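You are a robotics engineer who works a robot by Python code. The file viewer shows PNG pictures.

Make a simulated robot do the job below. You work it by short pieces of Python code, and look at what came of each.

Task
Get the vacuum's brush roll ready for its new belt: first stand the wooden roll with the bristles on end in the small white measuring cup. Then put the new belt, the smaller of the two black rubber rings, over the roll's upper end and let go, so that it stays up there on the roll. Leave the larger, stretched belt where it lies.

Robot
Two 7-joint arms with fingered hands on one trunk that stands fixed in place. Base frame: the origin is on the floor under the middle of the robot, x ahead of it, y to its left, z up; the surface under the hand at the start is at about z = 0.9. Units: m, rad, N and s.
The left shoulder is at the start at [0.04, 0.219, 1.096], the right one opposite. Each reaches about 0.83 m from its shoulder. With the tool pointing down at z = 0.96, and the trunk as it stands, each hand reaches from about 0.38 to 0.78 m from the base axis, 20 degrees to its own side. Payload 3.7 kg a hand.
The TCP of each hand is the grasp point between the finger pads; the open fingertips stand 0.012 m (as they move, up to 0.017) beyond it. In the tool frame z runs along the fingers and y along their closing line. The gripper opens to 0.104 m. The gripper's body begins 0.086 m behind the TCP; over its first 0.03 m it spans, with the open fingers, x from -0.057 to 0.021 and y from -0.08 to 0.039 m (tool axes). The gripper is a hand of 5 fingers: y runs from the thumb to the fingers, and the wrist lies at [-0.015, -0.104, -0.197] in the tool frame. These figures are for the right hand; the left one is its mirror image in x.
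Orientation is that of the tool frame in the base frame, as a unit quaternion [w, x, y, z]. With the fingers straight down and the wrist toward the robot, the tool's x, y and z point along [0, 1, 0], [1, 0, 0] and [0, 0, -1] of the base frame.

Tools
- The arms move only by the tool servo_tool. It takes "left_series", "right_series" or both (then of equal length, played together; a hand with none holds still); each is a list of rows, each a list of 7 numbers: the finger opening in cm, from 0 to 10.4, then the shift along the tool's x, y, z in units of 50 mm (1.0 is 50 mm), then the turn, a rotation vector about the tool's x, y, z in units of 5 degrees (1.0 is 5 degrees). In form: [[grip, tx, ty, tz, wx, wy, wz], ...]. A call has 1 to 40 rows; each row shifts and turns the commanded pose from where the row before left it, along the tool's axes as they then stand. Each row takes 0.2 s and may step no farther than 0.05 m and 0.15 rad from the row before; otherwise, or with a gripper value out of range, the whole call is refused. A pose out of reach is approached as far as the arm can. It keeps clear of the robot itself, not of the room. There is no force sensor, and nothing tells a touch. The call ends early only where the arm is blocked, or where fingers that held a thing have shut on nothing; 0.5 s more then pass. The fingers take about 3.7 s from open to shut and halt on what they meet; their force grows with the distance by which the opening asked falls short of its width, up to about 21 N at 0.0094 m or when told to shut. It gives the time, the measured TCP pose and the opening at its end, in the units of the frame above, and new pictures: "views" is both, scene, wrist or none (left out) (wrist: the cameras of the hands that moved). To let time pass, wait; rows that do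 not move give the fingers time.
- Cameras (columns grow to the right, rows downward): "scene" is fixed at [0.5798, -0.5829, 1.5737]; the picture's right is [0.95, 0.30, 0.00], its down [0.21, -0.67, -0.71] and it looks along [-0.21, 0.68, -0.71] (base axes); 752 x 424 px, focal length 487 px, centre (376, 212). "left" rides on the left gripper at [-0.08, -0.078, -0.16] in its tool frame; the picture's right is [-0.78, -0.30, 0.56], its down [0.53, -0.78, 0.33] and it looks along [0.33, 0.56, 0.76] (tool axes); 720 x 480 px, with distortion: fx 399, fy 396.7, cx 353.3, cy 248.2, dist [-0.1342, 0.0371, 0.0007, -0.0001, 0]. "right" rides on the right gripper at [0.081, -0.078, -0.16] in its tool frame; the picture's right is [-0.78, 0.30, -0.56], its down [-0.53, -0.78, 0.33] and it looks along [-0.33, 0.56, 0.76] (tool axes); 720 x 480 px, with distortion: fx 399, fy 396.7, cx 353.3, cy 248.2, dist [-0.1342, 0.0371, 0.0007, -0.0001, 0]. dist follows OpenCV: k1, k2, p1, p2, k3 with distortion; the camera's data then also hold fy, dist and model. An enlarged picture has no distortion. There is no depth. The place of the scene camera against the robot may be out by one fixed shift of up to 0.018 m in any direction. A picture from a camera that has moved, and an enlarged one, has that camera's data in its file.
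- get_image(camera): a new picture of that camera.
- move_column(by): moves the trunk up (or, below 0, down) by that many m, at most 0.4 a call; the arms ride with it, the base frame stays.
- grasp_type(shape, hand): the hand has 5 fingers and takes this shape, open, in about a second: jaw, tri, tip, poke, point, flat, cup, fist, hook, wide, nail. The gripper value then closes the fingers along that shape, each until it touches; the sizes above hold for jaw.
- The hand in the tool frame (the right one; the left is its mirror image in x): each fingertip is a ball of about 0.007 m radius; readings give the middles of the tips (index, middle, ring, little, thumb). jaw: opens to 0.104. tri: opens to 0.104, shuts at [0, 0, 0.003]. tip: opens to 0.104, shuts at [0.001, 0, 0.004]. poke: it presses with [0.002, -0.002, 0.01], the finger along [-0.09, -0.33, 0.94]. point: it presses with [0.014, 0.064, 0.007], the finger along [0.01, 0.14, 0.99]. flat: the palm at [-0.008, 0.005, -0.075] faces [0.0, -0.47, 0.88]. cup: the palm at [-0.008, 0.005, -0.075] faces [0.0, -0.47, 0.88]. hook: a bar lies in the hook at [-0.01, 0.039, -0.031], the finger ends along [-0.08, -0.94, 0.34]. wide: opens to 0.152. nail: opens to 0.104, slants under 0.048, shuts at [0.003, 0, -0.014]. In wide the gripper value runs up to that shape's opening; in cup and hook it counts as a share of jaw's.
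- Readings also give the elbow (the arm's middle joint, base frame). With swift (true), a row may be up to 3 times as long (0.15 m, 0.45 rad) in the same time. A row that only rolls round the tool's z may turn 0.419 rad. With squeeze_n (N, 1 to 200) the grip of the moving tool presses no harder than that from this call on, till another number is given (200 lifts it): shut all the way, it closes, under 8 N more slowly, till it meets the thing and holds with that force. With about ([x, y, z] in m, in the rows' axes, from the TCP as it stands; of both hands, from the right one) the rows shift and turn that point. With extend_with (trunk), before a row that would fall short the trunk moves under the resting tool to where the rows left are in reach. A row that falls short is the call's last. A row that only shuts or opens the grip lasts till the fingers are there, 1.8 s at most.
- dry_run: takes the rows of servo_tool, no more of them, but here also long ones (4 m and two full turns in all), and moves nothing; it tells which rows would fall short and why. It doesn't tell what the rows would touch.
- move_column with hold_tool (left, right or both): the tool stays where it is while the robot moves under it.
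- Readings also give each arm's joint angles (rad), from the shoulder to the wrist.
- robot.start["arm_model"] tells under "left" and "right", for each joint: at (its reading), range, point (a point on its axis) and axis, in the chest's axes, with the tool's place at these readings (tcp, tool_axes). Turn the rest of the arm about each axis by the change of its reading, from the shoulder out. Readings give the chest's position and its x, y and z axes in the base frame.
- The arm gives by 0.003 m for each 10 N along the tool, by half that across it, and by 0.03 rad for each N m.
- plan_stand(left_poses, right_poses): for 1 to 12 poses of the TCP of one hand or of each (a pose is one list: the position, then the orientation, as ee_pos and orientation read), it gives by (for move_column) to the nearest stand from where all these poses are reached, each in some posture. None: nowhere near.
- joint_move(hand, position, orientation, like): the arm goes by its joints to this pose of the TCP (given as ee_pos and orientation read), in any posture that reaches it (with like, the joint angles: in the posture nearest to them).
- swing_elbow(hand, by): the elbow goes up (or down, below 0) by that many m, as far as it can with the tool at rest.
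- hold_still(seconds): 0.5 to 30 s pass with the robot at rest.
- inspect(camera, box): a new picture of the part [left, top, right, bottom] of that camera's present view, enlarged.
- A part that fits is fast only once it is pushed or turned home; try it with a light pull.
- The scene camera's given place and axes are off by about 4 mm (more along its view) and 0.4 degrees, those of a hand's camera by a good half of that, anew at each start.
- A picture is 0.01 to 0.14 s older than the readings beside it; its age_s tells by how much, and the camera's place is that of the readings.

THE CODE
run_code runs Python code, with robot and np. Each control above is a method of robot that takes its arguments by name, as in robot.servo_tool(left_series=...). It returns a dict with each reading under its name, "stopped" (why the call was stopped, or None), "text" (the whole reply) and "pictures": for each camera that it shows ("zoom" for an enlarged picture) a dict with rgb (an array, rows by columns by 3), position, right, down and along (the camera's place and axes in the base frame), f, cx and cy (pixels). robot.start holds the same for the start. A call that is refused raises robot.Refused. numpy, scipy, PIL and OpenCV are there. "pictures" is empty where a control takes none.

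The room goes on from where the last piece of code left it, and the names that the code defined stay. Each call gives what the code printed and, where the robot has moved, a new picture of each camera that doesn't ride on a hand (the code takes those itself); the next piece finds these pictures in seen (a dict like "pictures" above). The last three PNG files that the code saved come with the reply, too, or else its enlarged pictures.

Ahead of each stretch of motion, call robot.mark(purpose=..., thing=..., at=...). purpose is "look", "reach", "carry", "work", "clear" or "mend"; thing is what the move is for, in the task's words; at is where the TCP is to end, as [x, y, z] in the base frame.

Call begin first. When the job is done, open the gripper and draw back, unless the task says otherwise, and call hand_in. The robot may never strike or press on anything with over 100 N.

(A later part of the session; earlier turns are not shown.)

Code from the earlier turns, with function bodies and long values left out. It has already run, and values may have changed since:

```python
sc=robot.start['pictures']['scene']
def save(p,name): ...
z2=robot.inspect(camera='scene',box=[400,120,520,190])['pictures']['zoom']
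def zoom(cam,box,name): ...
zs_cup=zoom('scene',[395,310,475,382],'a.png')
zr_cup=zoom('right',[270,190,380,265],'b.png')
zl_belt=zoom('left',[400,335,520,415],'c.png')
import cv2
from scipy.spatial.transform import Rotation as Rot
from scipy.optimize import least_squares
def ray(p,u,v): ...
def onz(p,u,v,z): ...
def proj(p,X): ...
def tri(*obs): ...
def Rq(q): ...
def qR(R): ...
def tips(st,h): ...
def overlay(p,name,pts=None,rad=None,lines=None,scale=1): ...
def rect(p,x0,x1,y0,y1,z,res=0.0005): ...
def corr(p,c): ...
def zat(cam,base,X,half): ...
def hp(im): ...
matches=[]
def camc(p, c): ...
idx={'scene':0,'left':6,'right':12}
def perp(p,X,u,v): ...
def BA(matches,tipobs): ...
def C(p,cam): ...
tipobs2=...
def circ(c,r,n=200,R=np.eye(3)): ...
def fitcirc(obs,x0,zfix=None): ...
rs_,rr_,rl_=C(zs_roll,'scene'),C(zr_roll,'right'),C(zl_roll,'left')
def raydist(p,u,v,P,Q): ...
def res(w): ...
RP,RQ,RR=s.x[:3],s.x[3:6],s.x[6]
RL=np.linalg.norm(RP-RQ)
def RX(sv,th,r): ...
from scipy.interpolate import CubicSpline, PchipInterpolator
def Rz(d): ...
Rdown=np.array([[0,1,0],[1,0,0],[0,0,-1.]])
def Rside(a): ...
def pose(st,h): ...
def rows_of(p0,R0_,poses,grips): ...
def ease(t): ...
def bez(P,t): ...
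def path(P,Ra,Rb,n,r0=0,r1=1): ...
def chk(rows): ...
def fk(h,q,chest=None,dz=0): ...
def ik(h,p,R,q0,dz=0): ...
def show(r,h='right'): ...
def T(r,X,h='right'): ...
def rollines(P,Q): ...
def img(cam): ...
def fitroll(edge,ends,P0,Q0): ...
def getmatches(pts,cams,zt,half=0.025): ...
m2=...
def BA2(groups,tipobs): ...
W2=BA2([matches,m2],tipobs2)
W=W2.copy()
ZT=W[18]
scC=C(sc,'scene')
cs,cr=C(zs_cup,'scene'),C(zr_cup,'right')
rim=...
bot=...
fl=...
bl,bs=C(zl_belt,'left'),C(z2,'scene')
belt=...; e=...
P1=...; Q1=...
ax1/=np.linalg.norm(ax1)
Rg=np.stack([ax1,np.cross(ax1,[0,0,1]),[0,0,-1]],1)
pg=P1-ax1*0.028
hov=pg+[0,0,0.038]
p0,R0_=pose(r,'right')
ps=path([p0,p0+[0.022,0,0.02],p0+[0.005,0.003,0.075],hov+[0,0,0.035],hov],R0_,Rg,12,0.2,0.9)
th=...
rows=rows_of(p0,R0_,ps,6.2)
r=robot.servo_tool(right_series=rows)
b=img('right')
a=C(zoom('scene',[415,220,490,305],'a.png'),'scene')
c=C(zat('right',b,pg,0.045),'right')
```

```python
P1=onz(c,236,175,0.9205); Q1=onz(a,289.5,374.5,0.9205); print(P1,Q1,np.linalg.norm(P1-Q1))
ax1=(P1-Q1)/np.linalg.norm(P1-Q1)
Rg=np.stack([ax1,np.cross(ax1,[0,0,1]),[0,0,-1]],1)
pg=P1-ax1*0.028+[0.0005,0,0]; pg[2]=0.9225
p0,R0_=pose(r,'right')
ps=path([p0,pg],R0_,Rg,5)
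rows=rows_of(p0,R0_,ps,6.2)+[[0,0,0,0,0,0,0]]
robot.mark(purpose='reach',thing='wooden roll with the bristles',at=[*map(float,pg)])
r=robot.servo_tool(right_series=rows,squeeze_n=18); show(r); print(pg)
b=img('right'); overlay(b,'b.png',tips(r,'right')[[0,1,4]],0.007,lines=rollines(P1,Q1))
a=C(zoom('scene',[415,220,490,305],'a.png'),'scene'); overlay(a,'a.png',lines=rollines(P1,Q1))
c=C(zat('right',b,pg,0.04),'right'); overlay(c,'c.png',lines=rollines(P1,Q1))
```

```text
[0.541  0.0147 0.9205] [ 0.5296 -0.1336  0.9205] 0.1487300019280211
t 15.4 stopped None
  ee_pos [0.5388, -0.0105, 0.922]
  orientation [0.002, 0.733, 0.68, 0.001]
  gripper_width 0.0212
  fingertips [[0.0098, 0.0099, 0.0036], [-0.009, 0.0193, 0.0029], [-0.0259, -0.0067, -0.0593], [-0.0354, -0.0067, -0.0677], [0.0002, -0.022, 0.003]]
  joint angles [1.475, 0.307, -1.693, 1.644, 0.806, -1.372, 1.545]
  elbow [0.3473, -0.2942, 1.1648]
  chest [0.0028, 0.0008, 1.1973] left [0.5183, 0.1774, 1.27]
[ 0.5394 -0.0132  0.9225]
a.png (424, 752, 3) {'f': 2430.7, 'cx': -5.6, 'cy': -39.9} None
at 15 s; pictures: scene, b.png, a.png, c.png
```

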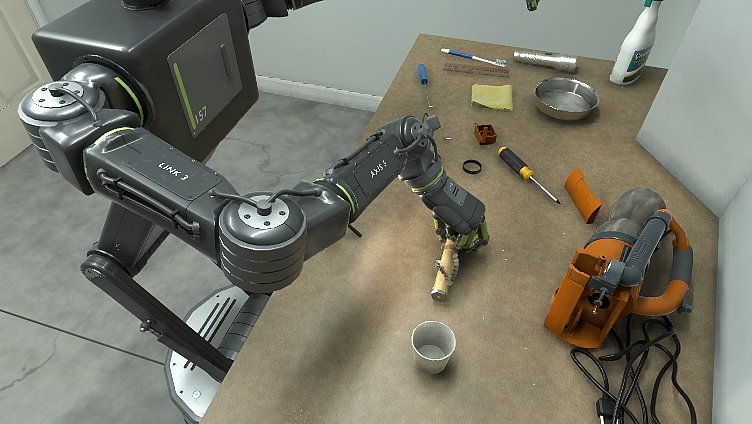

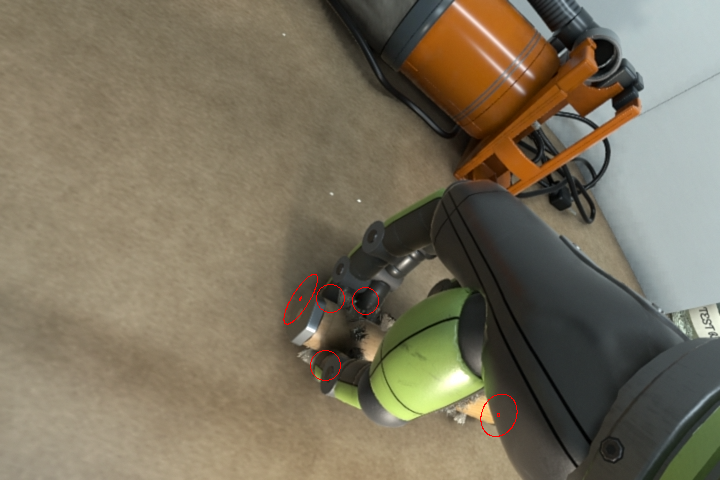

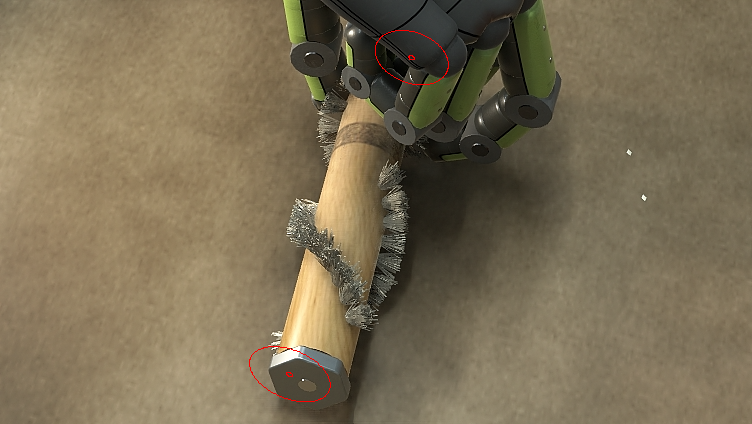

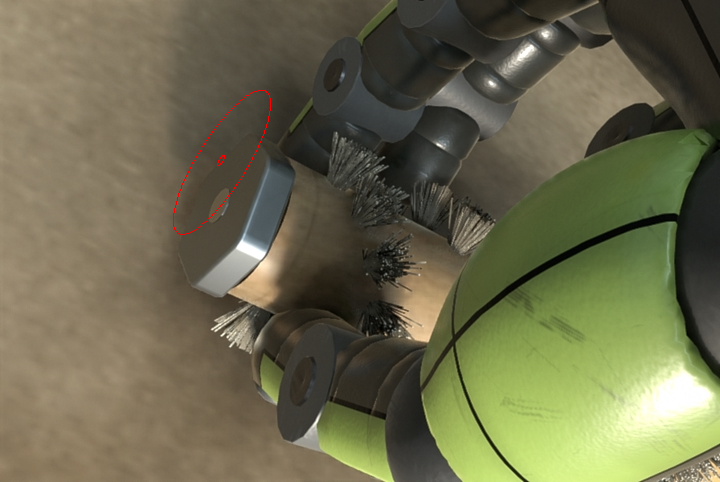

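```python
def totool(r,X):
    p,R=pose(r,'right'); return (np.atleast_2d(X)-p)@R
P2=onz(c,218,206,0.9205); Q2=onz(a,307.5,385.5,0.9205); print(P2,Q2,np.linalg.norm(P2-Q2)); PQt=totool(r,[P2,Q2]); print(PQt)
c_grasp=c; r_grasp=r
p0,R0_=pose(r,'right')
mid=p0+[0.0,-0.025,0.13]
Rmid=Rot.from_euler('x',22,degrees=True).as_matrix()@R0_
ps=path([p0,p0+[0,0,0.08],mid],R0_,Rmid,10,0.3,1)
print([round(float((p+R@PQt[1])[2]),3) for p,R in ps])
rows=rows_of(p0,R0_,ps,0); chk(rows)
CUP=np.array([0.5466,-0.2338])
robot.mark(purpose='carry',thing='wooden roll with the bristles',at=[*map(float,CUP),1.028])
r=robot.servo_tool(right_series=rows); show(r)
Pn,Qn=T(r,PQt)
b=img('right'); overlay(b,'b.png',tips(r,'right')[[0,1,4]],0.007,lines=rollines(Pn,Qn))
a=C(zat('scene',scC,(Pn+Qn)/2,0.08),'scene'); overlay(a,'a.png',lines=rollines(Pn,Qn))
c=C(zoom('right',[275,275,525,445],'c.png'),'right'); overlay(c,'c.png',lines=rollines(Pn,Qn))
```

```text
[0.5337 0.0127 0.9205] [ 0.5361 -0.136   0.9205] 0.14864288007479856
[[ 0.0227 -0.0069  0.0014]
 [-0.1253  0.0067  0.0017]]
[0.925, 0.937, 0.954, 0.97, 0.983, 0.993, 0.999, 1.002, 1.003, 1.004]
10 rows; max step 0.020145297467508275 max turn 0.08172008101174616
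t 17.9 stopped None
  ee_pos [0.5391, -0.0369, 1.0546]
  orientation [-0.137, 0.722, 0.666, 0.129]
  gripper_width 0.0192
  fingertips [[0.0095, 0.0097, 0.0043], [-0.0077, 0.0185, 0.0026], [-0.0256, -0.0051, -0.0647], [-0.0372, -0.0054, -0.0703], [0.0002, -0.022, 0.003]]
  joint angles [1.55, 0.6, -1.415, 1.826, 1.052, -1.236, 1.487]
  elbow [0.3162, -0.3833, 1.1936]
  chest [0.0035, 0.0006, 1.196] left [0.5184, 0.1769, 1.2701]
c.png (482, 720, 3) {'f': 1054.4, 'cx': 227.2, 'cy': -71.4} None
at 18 s; pictures: scene, b.png, a.png, c.png
```

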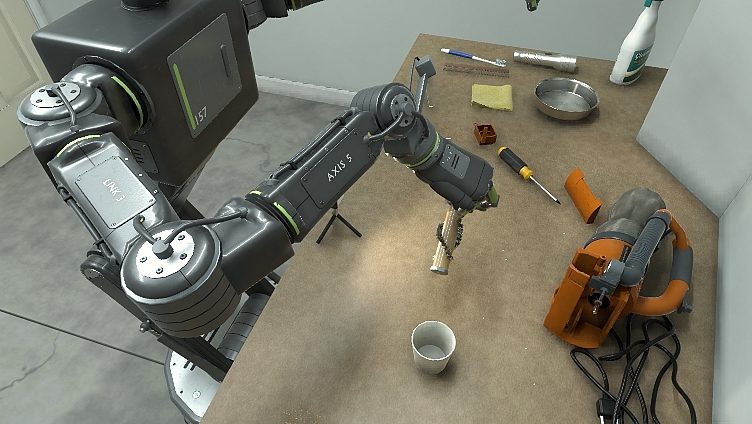

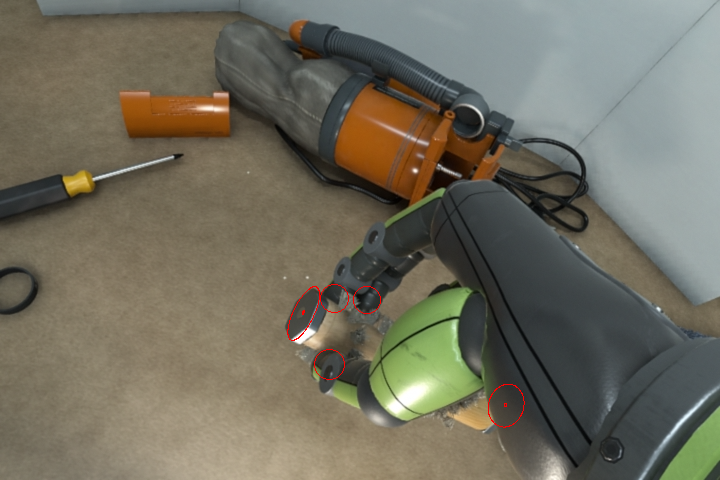

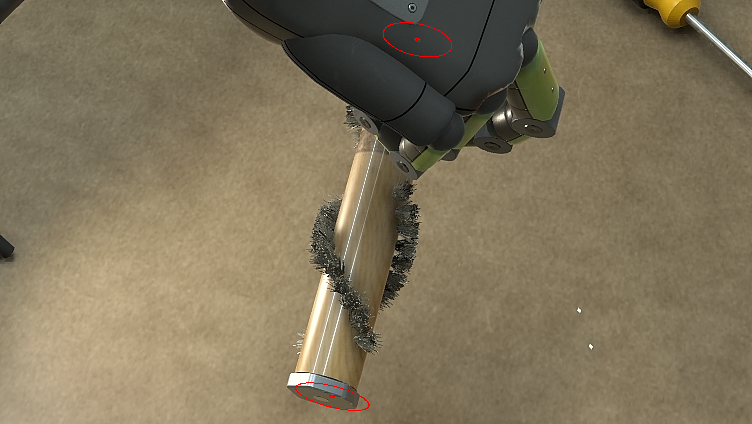

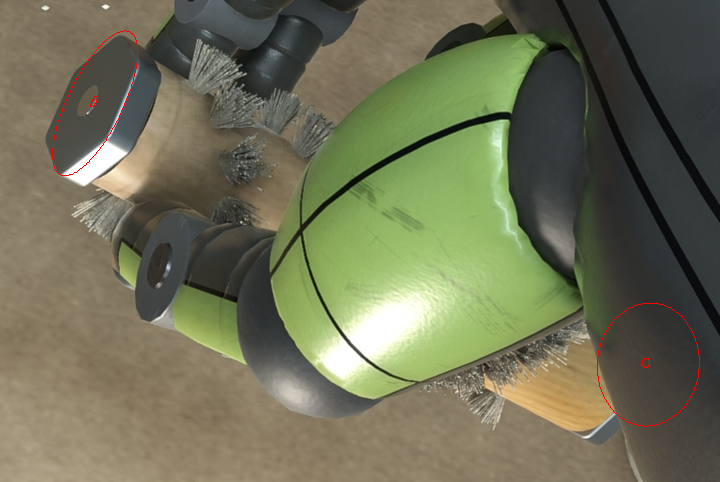

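```python
d=C(zoom('left',[630,230,720,320],'d.png'),'left'); overlay(d,'d.png',lines=rollines(Pn,Qn))
P3,Q3=fitroll([(c,[(93,184),(160,66),(486,389),(570,431)]),(a,[(295,372),(358,387),(355,155),(321,278),(343,200),(377,310)])],[(c,'P',88.5,99.5),(a,'Q',322,398)],Pn,Qn)
PQt=totool(r,[P3,Q3]); print(PQt)
overlay(c,'c.png',lines=rollines(P3,Q3)); overlay(d,'d.png',lines=rollines(P3,Q3))
```

```text
d.png (482, 720, 3) {'f': 1909.3, 'cx': -1323.6, 'cy': 98.9} None
[ 0.5335 -0.0133  1.0632  0.5313 -0.1446  0.9933] res 0.0005067338924108368 len 0.14880864054779178
[[ 0.0246 -0.0076  0.0007]
 [-0.123   0.0019  0.0171]]
at 18 s; pictures: c.png, d.png
```

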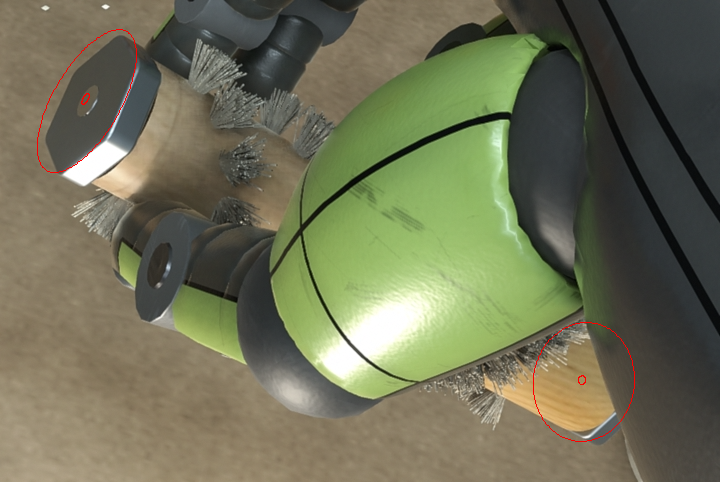

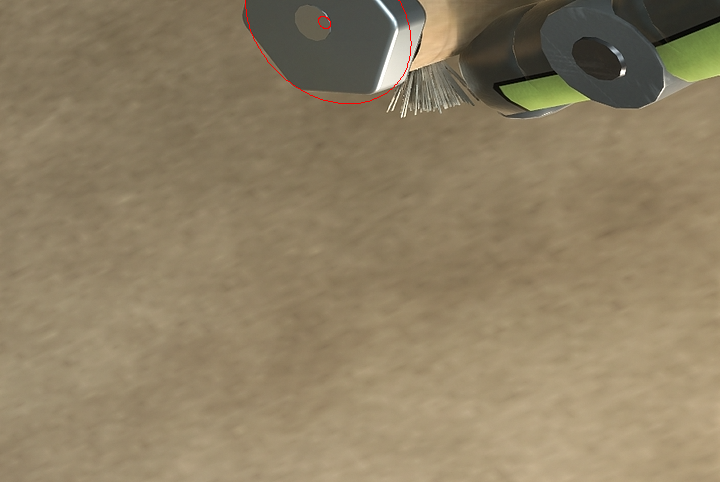

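```python
P3,Q3=fitroll([(c,[(93,184),(160,66),(486,389),(570,431)]),(a,[(295,372),(358,387),(355,155),(321,278),(343,200),(377,310)])],[(c,'P',88.5,99.5),(a,'Q',322,398),(d,'P',312,23)],Pn,Qn)
PQt=totool(r,[P3,Q3]); print(PQt); c_mid=c; r_mid=r
def upright(R,PQt):
    u=R@(PQt[0]-PQt[1]); u/=np.linalg.norm(u); k=np.cross(u,[0,0,1]); 
    return Rot.from_rotvec(k/np.linalg.norm(k)*np.arccos(u[2])).as_matrix()@R
Rp=upright(Rside(80),PQt)
ph=np.r_[CUP,0.975]-Rp@PQt[1]; print(ph,Rp)
p0,R0_=pose(r,'right')
ps=path([p0,p0+[0,-0.04,0.06],ph+[0,0.02,0.035],ph],R0_,Rp,16,0,0.92)
for p,R in ps: print(p,p+R@PQt[1])
rows=rows_of(p0,R0_,ps,0); chk(rows)
dr=robot.dry_run(right_series=rows_of(p0,R0_,ps+[(ph-[0,0,0.075],Rp)],0))['text']; print(dr)
assert dr.startswith('every')
r=robot.servo_tool(right_series=rows); show(r)
Pn,Qn=T(r,PQt); print(Pn,Qn)
cupl=[circ([*rim[:2],rim[3]],rim[2]),circ([*bot[:2],ZT],bot[2])]
b=img('right'); overlay(b,'b.png',lines=rollines(Pn,Qn)+cupl)
a=C(zat('scene',scC,Qn,0.08),'scene'); overlay(a,'a.png',lines=rollines(Pn,Qn)+cupl)
c=C(zoom('right',[275,275,525,445],'c.png'),'right'); overlay(c,'c.png',lines=rollines(Pn,Qn))
```

```text
[ 0.5342 -0.0127  1.0617  0.5311 -0.145   0.9937] res 0.0010249950670689558 len 0.14878454055084167
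[[ 0.0247 -0.0069  0.0023]
 [-0.1232  0.0018  0.0166]]
[ 0.5511 -0.2394  1.0991] [[ 0.0738  0.9827  0.1701]
 [ 0.0847 -0.1761  0.9807]
 [ 0.9937 -0.058  -0.0963]]
[ 0.5391 -0.0383  1.0566] [ 0.531  -0.1454  0.9941]
[ 0.5392 -0.0426  1.0621] [ 0.5308 -0.1471  0.9953]
[ 0.5394 -0.0504  1.0702] [ 0.5306 -0.1505  0.9969]
[ 0.5399 -0.0623  1.0797] [ 0.5308 -0.156   0.9986]
[ 0.5407 -0.0785  1.0896] [ 0.5314 -0.164   1.    ]
[ 0.5419 -0.0985  1.0989] [ 0.5325 -0.1742  1.0008]
[ 0.5434 -0.1214  1.1068] [ 0.5342 -0.1858  1.0008]
[ 0.5451 -0.1456  1.1125] [ 0.5362 -0.1977  1.    ]
[ 0.5468 -0.1693  1.1157] [ 0.5385 -0.2088  0.9981]
[ 0.5483 -0.1907  1.1164] [ 0.5408 -0.218   0.9954]
[ 0.5495 -0.2085  1.1148] [ 0.5429 -0.2246  0.9917]
[ 0.5503 -0.2219  1.1116] [ 0.5446 -0.2285  0.9876]
[ 0.5508 -0.2309  1.1074] [ 0.5458 -0.2305  0.9832]
[ 0.5511 -0.2361  1.1033] [ 0.5464 -0.2315  0.9792]
[ 0.5511 -0.2386  1.1003] [ 0.5466 -0.2331  0.9762]
[ 0.5511 -0.2394  1.0991] [ 0.5466 -0.2338  0.975 ]
16 rows; max step 0.02492260007091948 max turn 0.11242672697610873
every row is in reach
right fingertips at the last pose, as now bent (base frame): [[0.563, -0.235, 1.029], [0.57, -0.239, 1.012], [0.535, -0.303, 1.003], [0.533, -0.309, 0.991], [0.531, -0.231, 1.022]]
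t 22.0 stopped None
  ee_pos [0.5531, -0.2386, 1.0963]
  orientation [-0.45, 0.579, 0.461, 0.499]
  gripper_width 0.0193
  fingertips [[0.0095, 0.0097, 0.0043], [-0.0077, 0.0185, 0.0026], [-0.0256, -0.0051, -0.0647], [-0.0372, -0.0054, -0.0703], [0.0002, -0.022, 0.003]]
  joint angles [0.679, 1.18, -0.717, 1.712, 2.449, -0.398, 0.368]
  elbow [0.1368, -0.507, 1.0989]
  chest [0.0025, -0.0016, 1.1954] left [0.5174, 0.1751, 1.2704]
[ 0.5486 -0.2331  1.121 ] [ 0.5482 -0.233   0.9722]
c.png (482, 720, 3) {'f': 1054.4, 'cx': 227.2, 'cy': -71.4} None
at 22 s; pictures: scene, b.png, a.png, c.png
```

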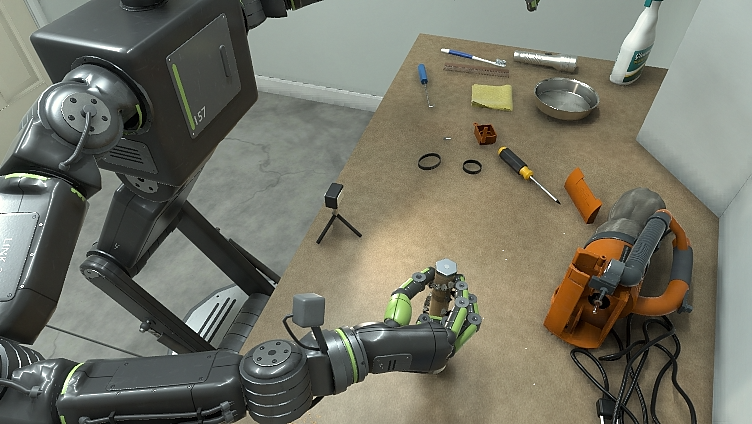

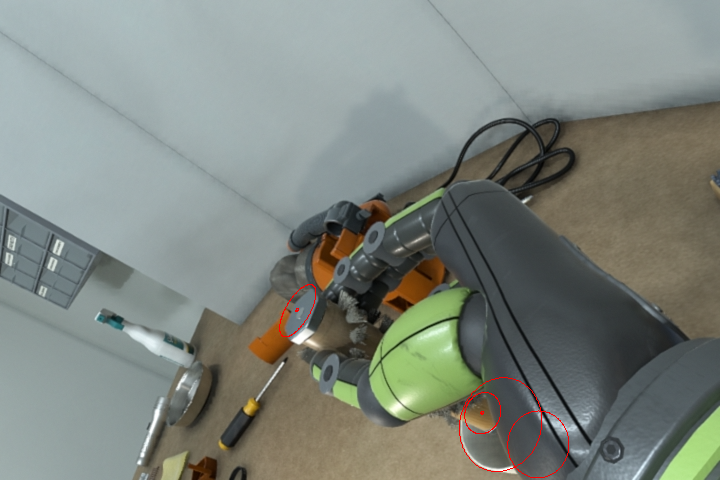

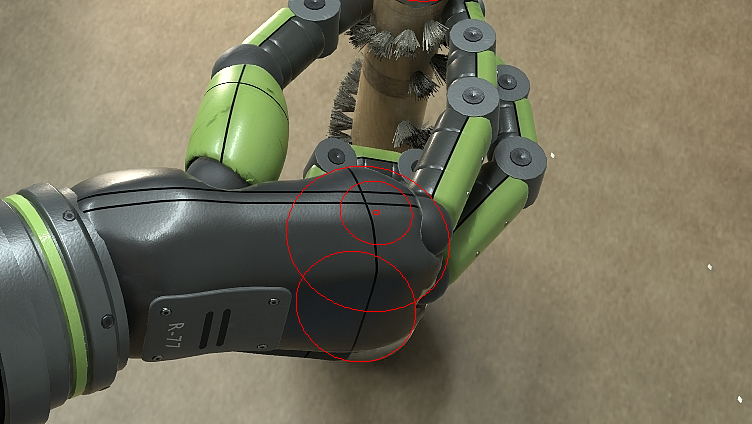

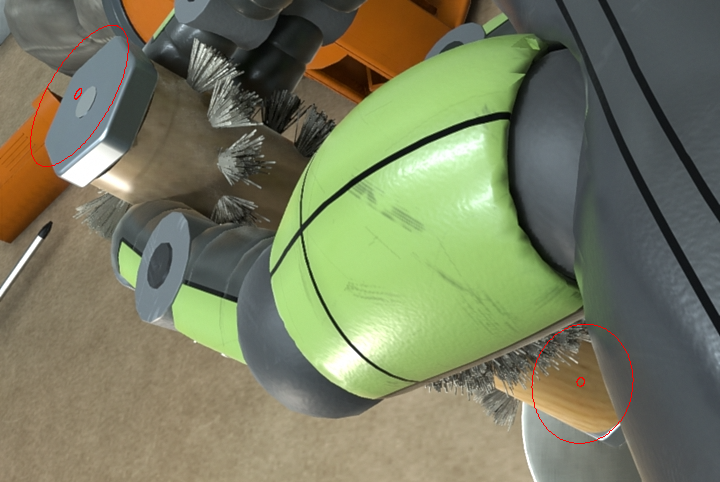

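```python
a=C(zoom('scene',[410,255,475,325],'a.png'),'scene'); overlay(a,'a.png',lines=rollines(Pn,Qn))
d=C(zoom('right',[430,380,540,478],'d.png'),'right'); overlay(d,'d.png',lines=rollines(Pn,Qn)+cupl)
print(fk('right',r['right_joint angles'],r)[0], r['right_ee_pos'])
```

```text
a.png (424, 752, 3) {'f': 2951.6, 'cx': -26.8, 'cy': -260.5} None
d.png (482, 720, 3) {'f': 1700.2, 'cx': -234.6, 'cy': -576.1} None
[ 0.5504 -0.2384  1.0982] [0.5531, -0.2386, 1.0963]
at 22 s; pictures: a.png, d.png
```

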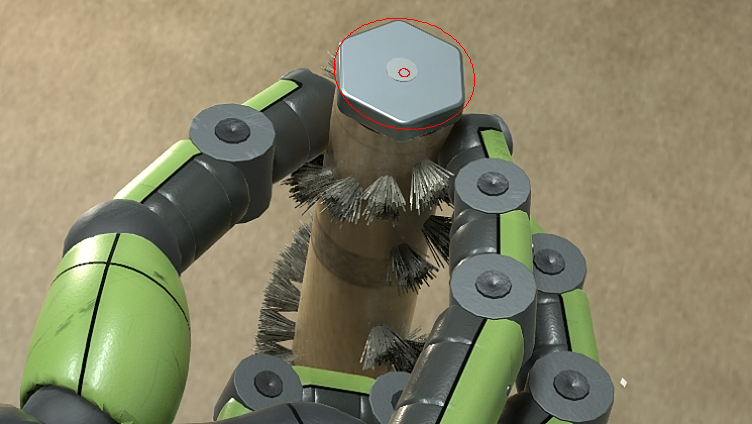

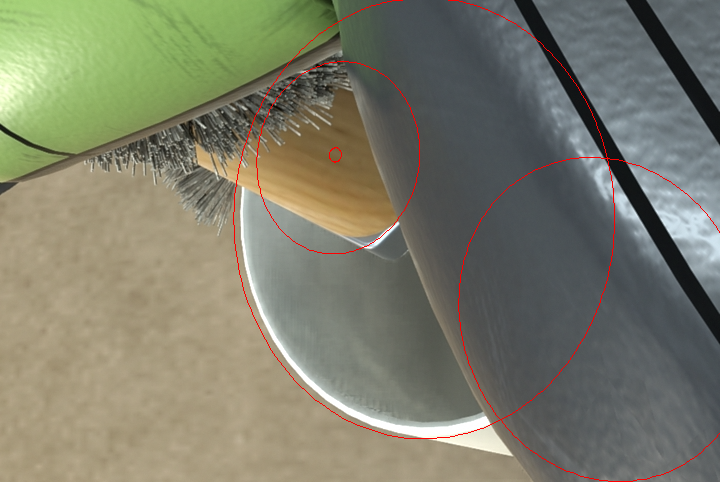

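```python
def fitroll2(edge,ends,circs,P0,Q0):
    def res(w):
        P,Q=w[:3],w[3:6]; u=(P-Q)/np.linalg.norm(P-Q)
        sh=lambda p: corr(p,np.r_[w[6:9],0,0,0]) if p['position'][2]>1.5 else p
        r=[raydist(sh(p),u_,v,P,Q)-RR for p,pts in edge for u_,v in pts]
        for p,which,u_,v in ends: r+=list(perp(sh(p),P if which=='P' else Q,u_,v))
        for p,h,rad,pts in circs:
            cc=Q+u*h
            for uv in pts:
                o,dd=ray(sh(p),*uv); X=o+dd*((cc-o)@u)/(dd@u); r.append(np.linalg.norm(X-cc)-rad)
        r.append(np.linalg.norm(P-Q)-0.1488); r+=list(w[6:9]*0.15)
        return r
    s=least_squares(res,np.r_[P0,Q0,0,0,0],x_scale=0.001); P,Q=s.x[:3],s.x[3:6]
    print(s.x,'res mm',np.round(s.fun*1000,1),'tilt deg',np.degrees((P-Q)[:2]/0.149)); return P,Q
P4,Q4=fitroll2([(c,[(91,185),(158,68)]),(d,[(196,166),(330,231)]),(a,[(314,210),(294,358),(420,310),(331,125)])],[(c,'P',85.5,102),(a,'P',402,69)],[(d,0.006,RR,[(362,237),(385,231),(396,222)]),(d,0.0005,0.013,[(395,262)])],Pn,Qn)
print(totool(r,[P4,Q4]))
overlay(d,'d.png',lines=rollines(P4,Q4)+cupl); overlay(c,'c.png',lines=rollines(P4,Q4))
```

```text
[ 0.5466 -0.2347  1.1202  0.5461 -0.2402  0.9715 -0.0015 -0.0008 -0.0027] res mm [-0.  -0.2  0.1 -0.2  0.7  0.2  0.8 -0.  -0.2  0.2 -0.1  0.1 -0.1  0.  -0.2  0.3  0.  -0.2 -0.1 -0.4] tilt deg [0.1889 2.119 ]
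[[ 0.0236 -0.0085  0.0005]
 [-0.1247  0.001   0.0093]]
at 22 s; pictures: d.png, c.png
```

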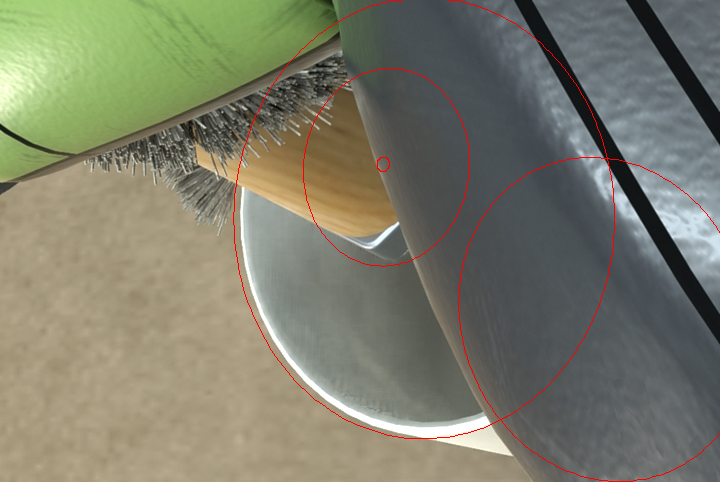

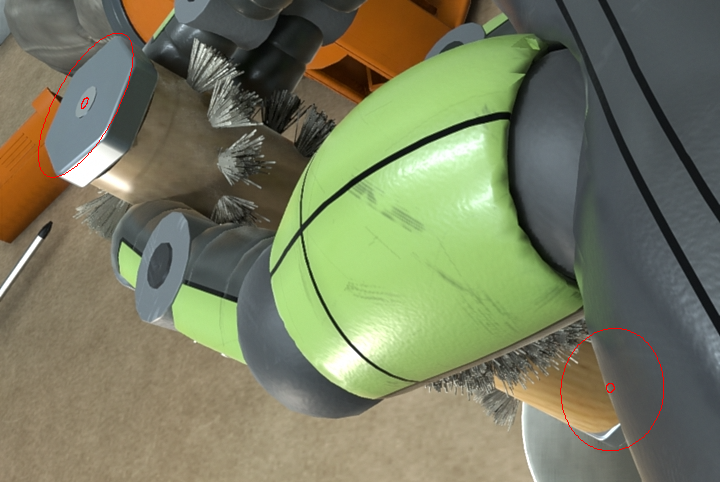

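```python
PQt=totool(r,[P4,Q4]); c_hov=c; d_hov=d; r_hov=r
p0,R0_=pose(r,'right'); p0=p0+[0,0,0.0015]
Rp=upright(R0_,PQt)
pp=np.r_[CUP,0.902]-Rp@PQt[1]; print(pp)
ps=path([p0,np.r_[pp[:2],p0[2]-0.02],pp],R0_,Rp,9,0,0.5)
rows=rows_of(p0,R0_,ps,0); chk(rows)
robot.mark(purpose='carry',thing='wooden roll with the bristles, into the white measuring cup',at=[*map(float,pp)])
r=robot.servo_tool(right_series=rows); show(r)
Pn,Qn=T(r,PQt); print(Pn,Qn,fk('right',r['right_joint angles'],r)[0])
a=C(zoom('scene',[405,280,470,350],'a.png'),'scene'); overlay(a,'a.png',lines=rollines(np.r_[CUP,1.0512],np.r_[CUP,0.9024])+cupl)
d=C(zoom('right',[430,380,540,478],'d.png'),'right'); overlay(d,'d.png',lines=rollines(Pn,Qn)+cupl)
c=C(zoom('right',[275,275,525,445],'c.png'),'right'); overlay(c,'c.png',lines=rollines(Pn,Qn))
```

```text
[ 0.5532 -0.2369  1.0268]
9 rows; max step 0.012782797026338309 max turn 0.01203834328753527
t 24.3 stopped None
  ee_pos [0.5527, -0.236, 1.0274]
  orientation [-0.461, 0.568, 0.451, 0.512]
  gripper_width 0.0185
  fingertips [[0.0095, 0.0097, 0.0043], [-0.0077, 0.0185, 0.0026], [-0.0245, -0.004, -0.066], [-0.0372, -0.0054, -0.0703], [0.0014, -0.022, 0.0033]]
  joint angles [0.41, 0.997, -0.487, 1.611, 2.426, -0.473, 0.194]
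  elbow [0.1285, -0.4799, 1.0389]
  chest [0.0025, -0.0003, 1.1968] left [0.5169, 0.1754, 1.2706]
[ 0.546  -0.2331  1.0514] [ 0.5466 -0.232   0.9026] [ 0.5508 -0.2356  1.031 ]
a.png (424, 752, 3) {'f': 2951.6, 'cx': 3.5, 'cy': -411.9} None
d.png (482, 720, 3) {'f': 1700.2, 'cx': -234.6, 'cy': -576.1} None
c.png (482, 720, 3) {'f': 1054.4, 'cx': 227.2, 'cy': -71.4} None
at 24 s; pictures: scene, a.png, d.png, c.png
```

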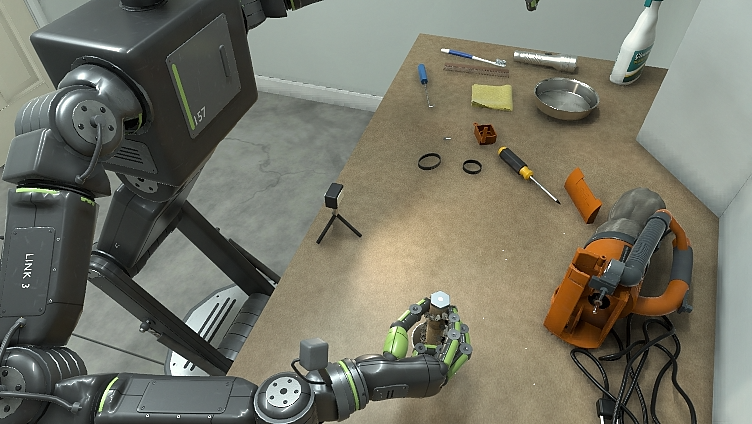

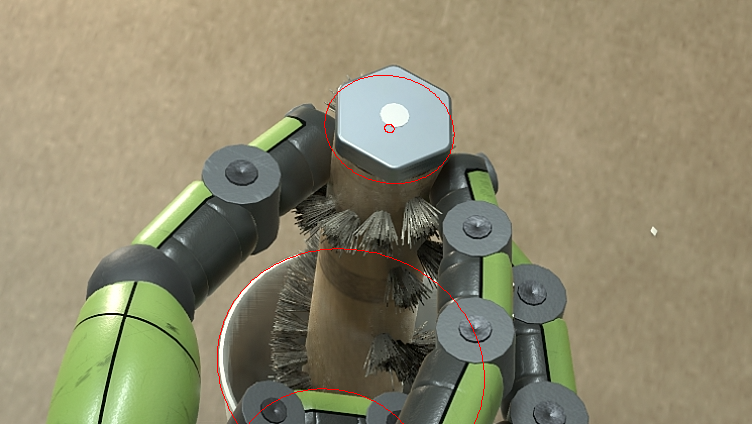

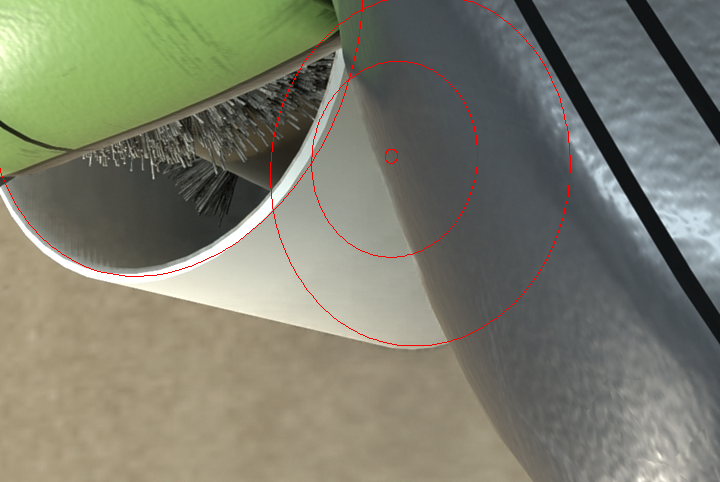

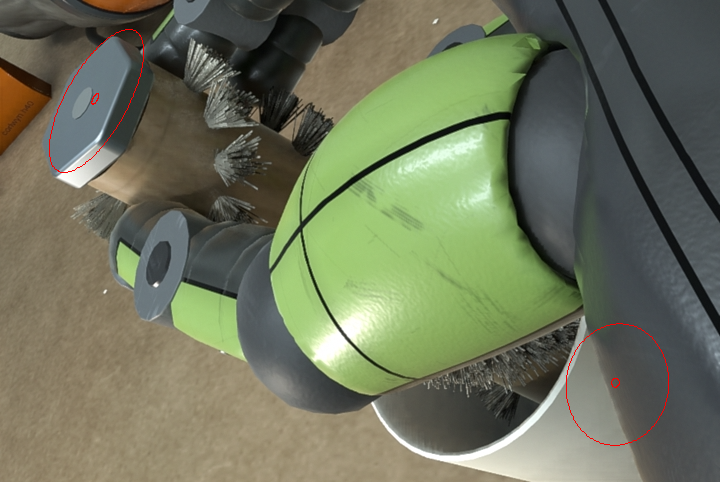

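```python
robot.mark(purpose='clear',thing='wooden roll with the bristles',at=r['right_ee_pos'])
r=robot.servo_tool(right_series=[[6.5,0,0,0,0,0,0]]); show(r)
a=C(zoom('scene',[405,280,470,350],'a.png'),'scene'); overlay(a,'a.png',lines=rollines(np.r_[CUP,1.0512],np.r_[CUP,0.9024])+cupl)
c=C(zoom('right',[275,275,525,445],'c.png'),'right'); overlay(c,'c.png',lines=rollines(Pn,Qn))
```

```text
t 25.8 stopped None
  ee_pos [0.5513, -0.2364, 1.0258]
  orientation [-0.46, 0.569, 0.452, 0.51]
  gripper_width 0.0659
  fingertips [[0.0075, 0.0393, 0.0043], [-0.0081, 0.0401, 0.0045], [-0.0246, -0.0061, -0.0566], [-0.0369, -0.0089, -0.0634], [-0.0003, -0.0406, 0.0031]]
  joint angles [0.408, 0.998, -0.49, 1.613, 2.426, -0.471, 0.194]
  elbow [0.1308, -0.4808, 1.0378]
  chest [0.0029, -0.0023, 1.1948] left [0.5173, 0.1752, 1.2705]
a.png (424, 752, 3) {'f': 2951.6, 'cx': 3.5, 'cy': -411.9} None
c.png (482, 720, 3) {'f': 1054.4, 'cx': 227.2, 'cy': -71.4} None
at 27 s; pictures: scene, a.png, c.png
```

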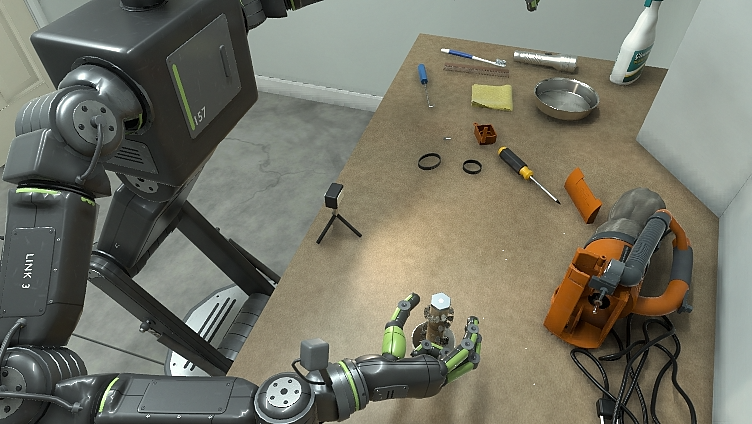

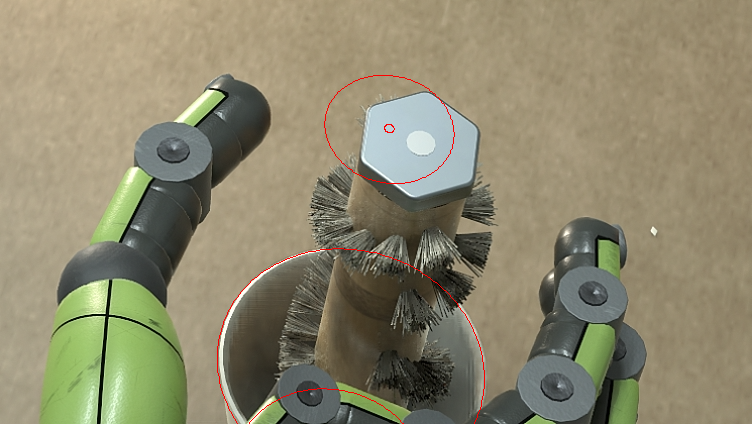

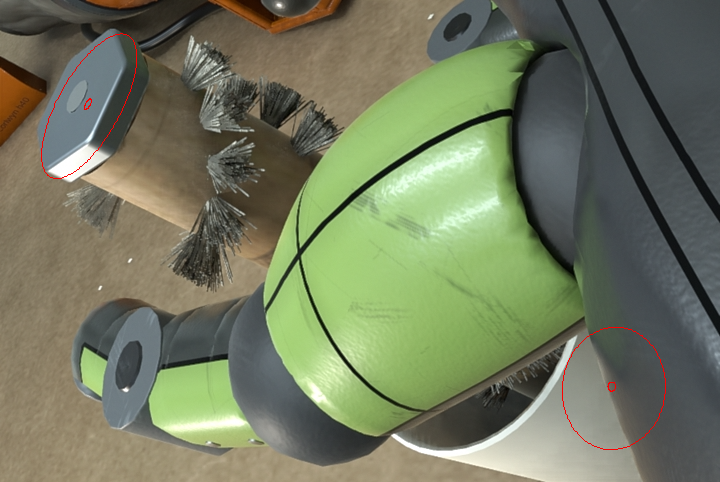

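```python
a=C(zoom('scene',[405,280,470,350],'a.png'),'scene'); overlay(a,'a.png',lines=rollines(np.r_[CUP,1.0512],np.r_[CUP,0.9024])+cupl)
c=C(zoom('right',[275,275,525,445],'c.png'),'right'); overlay(c,'c.png',lines=rollines(Pn,Qn))
b=C(zoom('scene',[405,280,470,350],'b.png'),'scene'); overlay(b,'b.png',lines=rollines(np.r_[CUP,1.0512],np.r_[CUP,0.9024])+cupl)
```

```text
a.png (424, 752, 3) {'f': 2951.6, 'cx': 3.5, 'cy': -411.9} None
c.png (482, 720, 3) {'f': 1054.4, 'cx': 227.2, 'cy': -71.4} None
b.png (424, 752, 3) {'f': 2951.6, 'cx': 3.5, 'cy': -411.9} None
at 27 s; pictures: a.png, c.png, b.png
```

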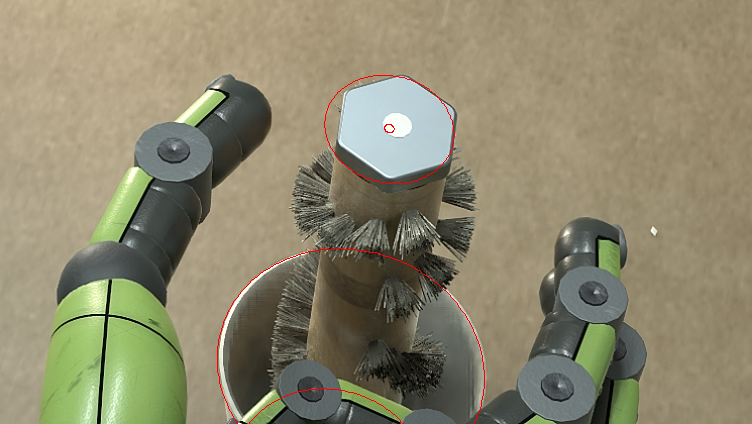

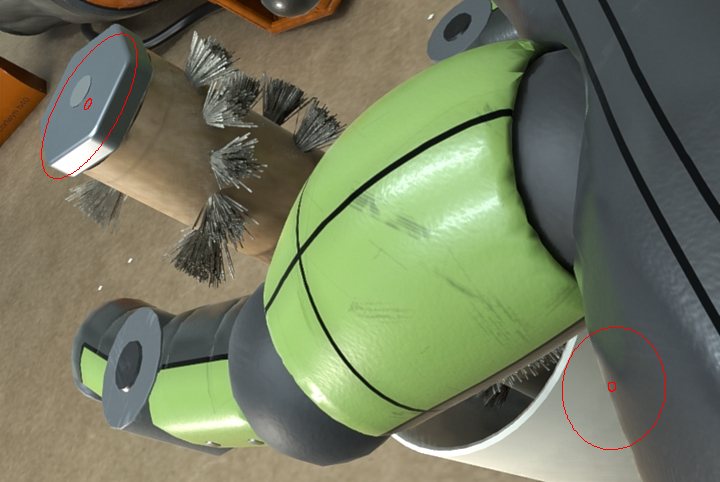

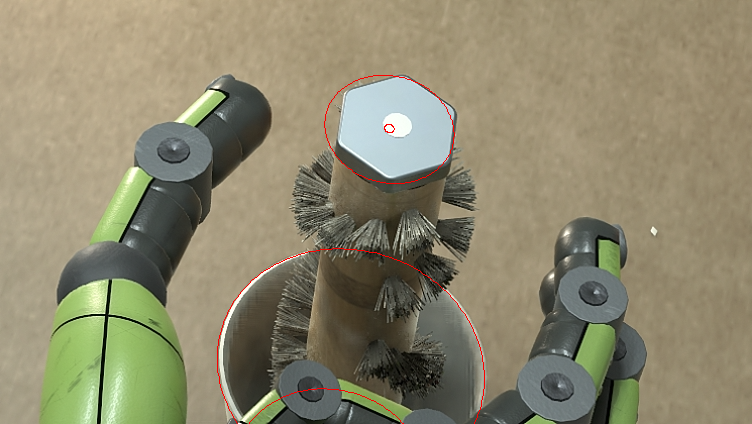

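```python
TOP,e=tri((a,397.5,125),(c,80,90.5)); print(TOP,e,onz(a,397.5,125,1.051)); a_stand=a; c_stand=c
TOP=onz(a,397.5,125,1.051)
def spline(K,n,rots,wrot=0.12):
    # K: via points; rots: list of (index in K, rotation); eased in arc length
    K=np.array(K,float); s=np.r_[0,np.cumsum(np.linalg.norm(np.diff(K,axis=0),axis=1)**0.75)]
    f=PchipInterpolator(s,K); ss=np.linspace(0,s[-1],600)
    (i0,Ra),(i1,Rb)=rots; rv=Rot.from_matrix(Ra.T@Rb).as_rotvec()
    kf=lambda x: ease(np.clip((x-s[i0])/(s[i1]-s[i0]),0,1))
    L=np.r_[0,np.cumsum(np.hypot(np.linalg.norm(np.diff(f(ss),axis=0),axis=1),wrot*np.linalg.norm(rv)*np.diff(kf(ss))))]
    out=[]
    for i in range(1,n+1):
        x=np.interp(ease(i/n)*L[-1],L,ss); out.append((f(x),Ra@Rot.from_rotvec(rv*kf(x)).as_matrix()))
    return out
HS=[([0.008,0.04,0.004],0.008),([-0.008,0.04,0.004],0.008),([0,-0.04,0.003],0.009),([0,-0.04,-0.03],0.011),([0,-0.03,-0.07],0.02),([0,0.055,-0.03],0.018),([-0.027,0.02,-0.03],0.01),([-0.027,-0.003,-0.035],0.01),([-0.045,0.01,-0.04],0.012),([-0.04,0.01,-0.07],0.02),([0,0.015,-0.075],0.025),([-0.018,-0.03,-0.11],0.042),([-0.015,-0.07,-0.155],0.04),([-0.015,-0.104,-0.197],0.06),([0.081,-0.078,-0.16],0.03)]
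def clear(ps,q0,dz=0.1):
    q=np.array(q0)
    def dcyl(X,c,rad,top): return np.hypot(max(0,np.linalg.norm(X[:2]-c)-rad),max(0,X[2]-top))
    for p,R in ps:
        q,e=ik('right',p,R,q,dz); J=fk('right',q,dz=dz)[2]
        S=[(p+R@np.array(c_),r_) for c_,r_ in HS]+[(J[3]*(1-t)+J[5]*t,0.06) for t in np.linspace(0,1,7)]
        print(p,'roll %.3f tripod %.3f'%(min(dcyl(X,TOP[:2],0.02,1.052)-r_ for X,r_ in S),min(dcyl(X,np.array([0.322,-0.036]),0.03,1.02)-r_ for X,r_ in S)),'elbow',J[3],np.round(q,2),round(e,2))
p0,R0_=pose(r,'right'); Rb=Rz(40)@Rdown
B=np.r_[belt[:2],0.945]
back=-R0_[:,2]*[1,1,0]
ps=spline([p0,p0+back*0.025+[0,0,0.04],p0+back*0.03+[-0.005,0,0.11],[0.53,-0.15,1.165],[0.53,0.12,1.06],B+[0,-0.008,0.045],B],32,[(1,R0_),(5,Rb)])
rows=rows_of(p0,R0_,ps,np.interp(np.arange(32),[12,15],[6.5,5.5])); chk(rows)
clear(ps,r['right_joint angles'])
print(robot.dry_run(right_series=rows+[[5.5,0,0,0.7,0,0,0]])['text'])
```

```text
[ 0.5479 -0.2335  1.0534] [0.0004 0.0004] [ 0.5481 -0.2322  1.051 ]
32 rows; max step 0.03184494730348207 max turn 0.12116213144197147
[ 0.5511 -0.2379  1.0273] roll 0.007 tripod 0.232 elbow [ 0.1289 -0.4809  1.038 ] [ 0.41  0.99 -0.49  1.6   2.43 -0.48  0.19] 0.0
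[ 0.5506 -0.242   1.0318] roll 0.007 tripod 0.234 elbow [ 0.1279 -0.4831  1.041 ] [ 0.41  1.01 -0.48  1.6   2.43 -0.49  0.2 ] 0.0
[ 0.5498 -0.2484  1.0394] roll 0.009 tripod 0.239 elbow [ 0.1264 -0.4866  1.0462] [ 0.42  1.03 -0.48  1.6   2.44 -0.5   0.21] 0.0
[ 0.5487 -0.2557  1.0506] roll 0.012 tripod 0.245 elbow [ 0.1247 -0.4912  1.0536] [ 0.42  1.05 -0.47  1.61  2.45 -0.51  0.23] 0.0
[ 0.5471 -0.2611  1.0662] roll 0.020 tripod 0.250 elbow [ 0.1233 -0.4966  1.0636] [ 0.44  1.09 -0.47  1.63  2.46 -0.51  0.26] 0.0
[ 0.5457 -0.2632  1.0857] roll 0.030 tripod 0.255 elbow [ 0.1233 -0.5024  1.0762] [ 0.48  1.13 -0.48  1.65  2.45 -0.51  0.31] 0.0
[ 0.5441 -0.2648  1.1078] roll 0.046 tripod 0.262 elbow [ 0.1247 -0.5076  1.0906] [ 0.54  1.16 -0.51  1.67  2.42 -0.52  0.37] 0.0
[ 0.542  -0.2659  1.1316] roll 0.060 tripod 0.271 elbow [ 0.1281 -0.5117  1.1056] [ 0.63  1.2  -0.54  1.67  2.38 -0.56  0.44] 0.0
[ 0.538  -0.2521  1.1477] roll 0.066 tripod 0.266 elbow [ 0.1374 -0.5121  1.1168] [ 0.75  1.2  -0.6   1.69  2.26 -0.61  0.51] 0.0
[ 0.5348 -0.2266  1.1557] roll 0.065 tripod 0.251 elbow [ 0.1497 -0.5091  1.122 ] [ 0.85  1.18 -0.67  1.74  2.13 -0.63  0.6 ] 0.0
[ 0.5322 -0.1985  1.161 ] roll 0.069 tripod 0.236 elbow [ 0.1655 -0.5035  1.1257] [ 0.95  1.15 -0.73  1.78  1.99 -0.65  0.7 ] 0.0
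[ 0.5304 -0.169   1.1643] roll 0.077 tripod 0.222 elbow [ 0.1851 -0.4949  1.129 ] [ 1.05  1.09 -0.79  1.8   1.85 -0.7   0.79] 0.0
[ 0.53   -0.1393  1.1646] roll 0.085 tripod 0.209 elbow [ 0.2089 -0.4821  1.1333] [ 1.14  1.02 -0.85  1.81  1.73 -0.77  0.83] 0.0
[ 0.53   -0.1092  1.1605] roll 0.097 tripod 0.196 elbow [ 0.2332 -0.466   1.1385] [ 1.22  0.94 -0.9   1.81  1.63 -0.83  0.86] 0.0
[ 0.53   -0.079   1.1529] roll 0.112 tripod 0.184 elbow [ 0.2565 -0.4472  1.1441] [ 1.28  0.85 -0.96  1.8   1.54 -0.89  0.87] 0.0
[ 0.53   -0.049   1.1429] roll 0.130 tripod 0.173 elbow [ 0.2782 -0.4258  1.1502] [ 1.33  0.76 -1.02  1.78  1.46 -0.95  0.87] 0.0
[ 0.53   -0.0194  1.1312] roll 0.147 tripod 0.165 elbow [ 0.2979 -0.402   1.1565] [ 1.38  0.67 -1.08  1.75  1.39 -0.99  0.86] 0.0
[0.53   0.0096 1.1182] roll 0.156 tripod 0.161 elbow [ 0.3153 -0.376   1.1629] [ 1.42  0.57 -1.13  1.71  1.32 -1.03  0.85] 0.0
[0.53   0.0378 1.1045] roll 0.152 tripod 0.161 elbow [ 0.33   -0.3482  1.1691] [ 1.45  0.47 -1.19  1.66  1.27 -1.07  0.84] 0.0
[0.53   0.0651 1.0903] roll 0.150 tripod 0.165 elbow [ 0.3417 -0.3188  1.1748] [ 1.48  0.38 -1.24  1.6   1.23 -1.09  0.81] 0.0
[0.53   0.0913 1.0761] roll 0.149 tripod 0.169 elbow [ 0.3503 -0.2885  1.1799] [ 1.5   0.28 -1.29  1.54  1.19 -1.11  0.79] 0.0
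[0.53   0.1163 1.0621] roll 0.151 tripod 0.157 elbow [ 0.3557 -0.2577  1.1841] [ 1.52  0.18 -1.33  1.46  1.17 -1.13  0.75] 0.0
[0.53   0.1402 1.0487] roll 0.155 tripod 0.146 elbow [ 0.358  -0.2273  1.1867] [ 1.53  0.08 -1.37  1.37  1.15 -1.14  0.72] 0.0
[0.5301 0.1628 1.0358] roll 0.160 tripod 0.134 elbow [ 0.3573 -0.1987  1.1871] [ 1.53 -0.01 -1.4   1.28  1.13 -1.14  0.69] 0.0
[0.5301 0.1832 1.0225] roll 0.166 tripod 0.124 elbow [ 0.3545 -0.173   1.1854] [ 1.53 -0.09 -1.43  1.19  1.12 -1.13  0.66] 0.0
[0.5302 0.2    1.0083] roll 0.173 tripod 0.114 elbow [ 0.3504 -0.1516  1.1814] [ 1.51 -0.15 -1.45  1.11  1.1  -1.11  0.64] 0.0
[0.5302 0.2111 0.9923] roll 0.177 tripod 0.102 elbow [ 0.3466 -0.1379  1.1746] [ 1.49 -0.2  -1.47  1.05  1.09 -1.09  0.62] 0.0
[0.5302 0.2158 0.9763] roll 0.176 tripod 0.092 elbow [ 0.3444 -0.1326  1.1664] [ 1.47 -0.22 -1.49  1.02  1.07 -1.06  0.63] 0.0
[0.5302 0.2185 0.9631] roll 0.176 tripod 0.083 elbow [ 0.3427 -0.1293  1.1596] [ 1.45 -0.23 -1.51  1.01  1.06 -1.04  0.63] 0.0
[0.5302 0.2196 0.9533] roll 0.175 tripod 0.076 elbow [ 0.3415 -0.1276  1.1545] [ 1.43 -0.23 -1.52  0.99  1.05 -1.02  0.63] 0.0
[0.5302 0.2199 0.9471] roll 0.174 tripod 0.072 elbow [ 0.3409 -0.1269  1.1513] [ 1.42 -0.23 -1.52  0.99  1.04 -1.01  0.63] 0.0
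[0.5302 0.2199 0.945 ] roll 0.174 tripod 0.071 elbow [ 0.3406 -0.1268  1.1502] [ 1.41 -0.23 -1.53  0.99  1.04 -1.01  0.63] 0.0
every row is in reach
right fingertips at the last pose, as now bent (base frame): [[0.558, 0.251, 0.906], [0.569, 0.24, 0.906], [0.543, 0.196, 0.965], [0.549, 0.186, 0.972], [0.502, 0.194, 0.907]]
at 27 s; pictures: scene
```

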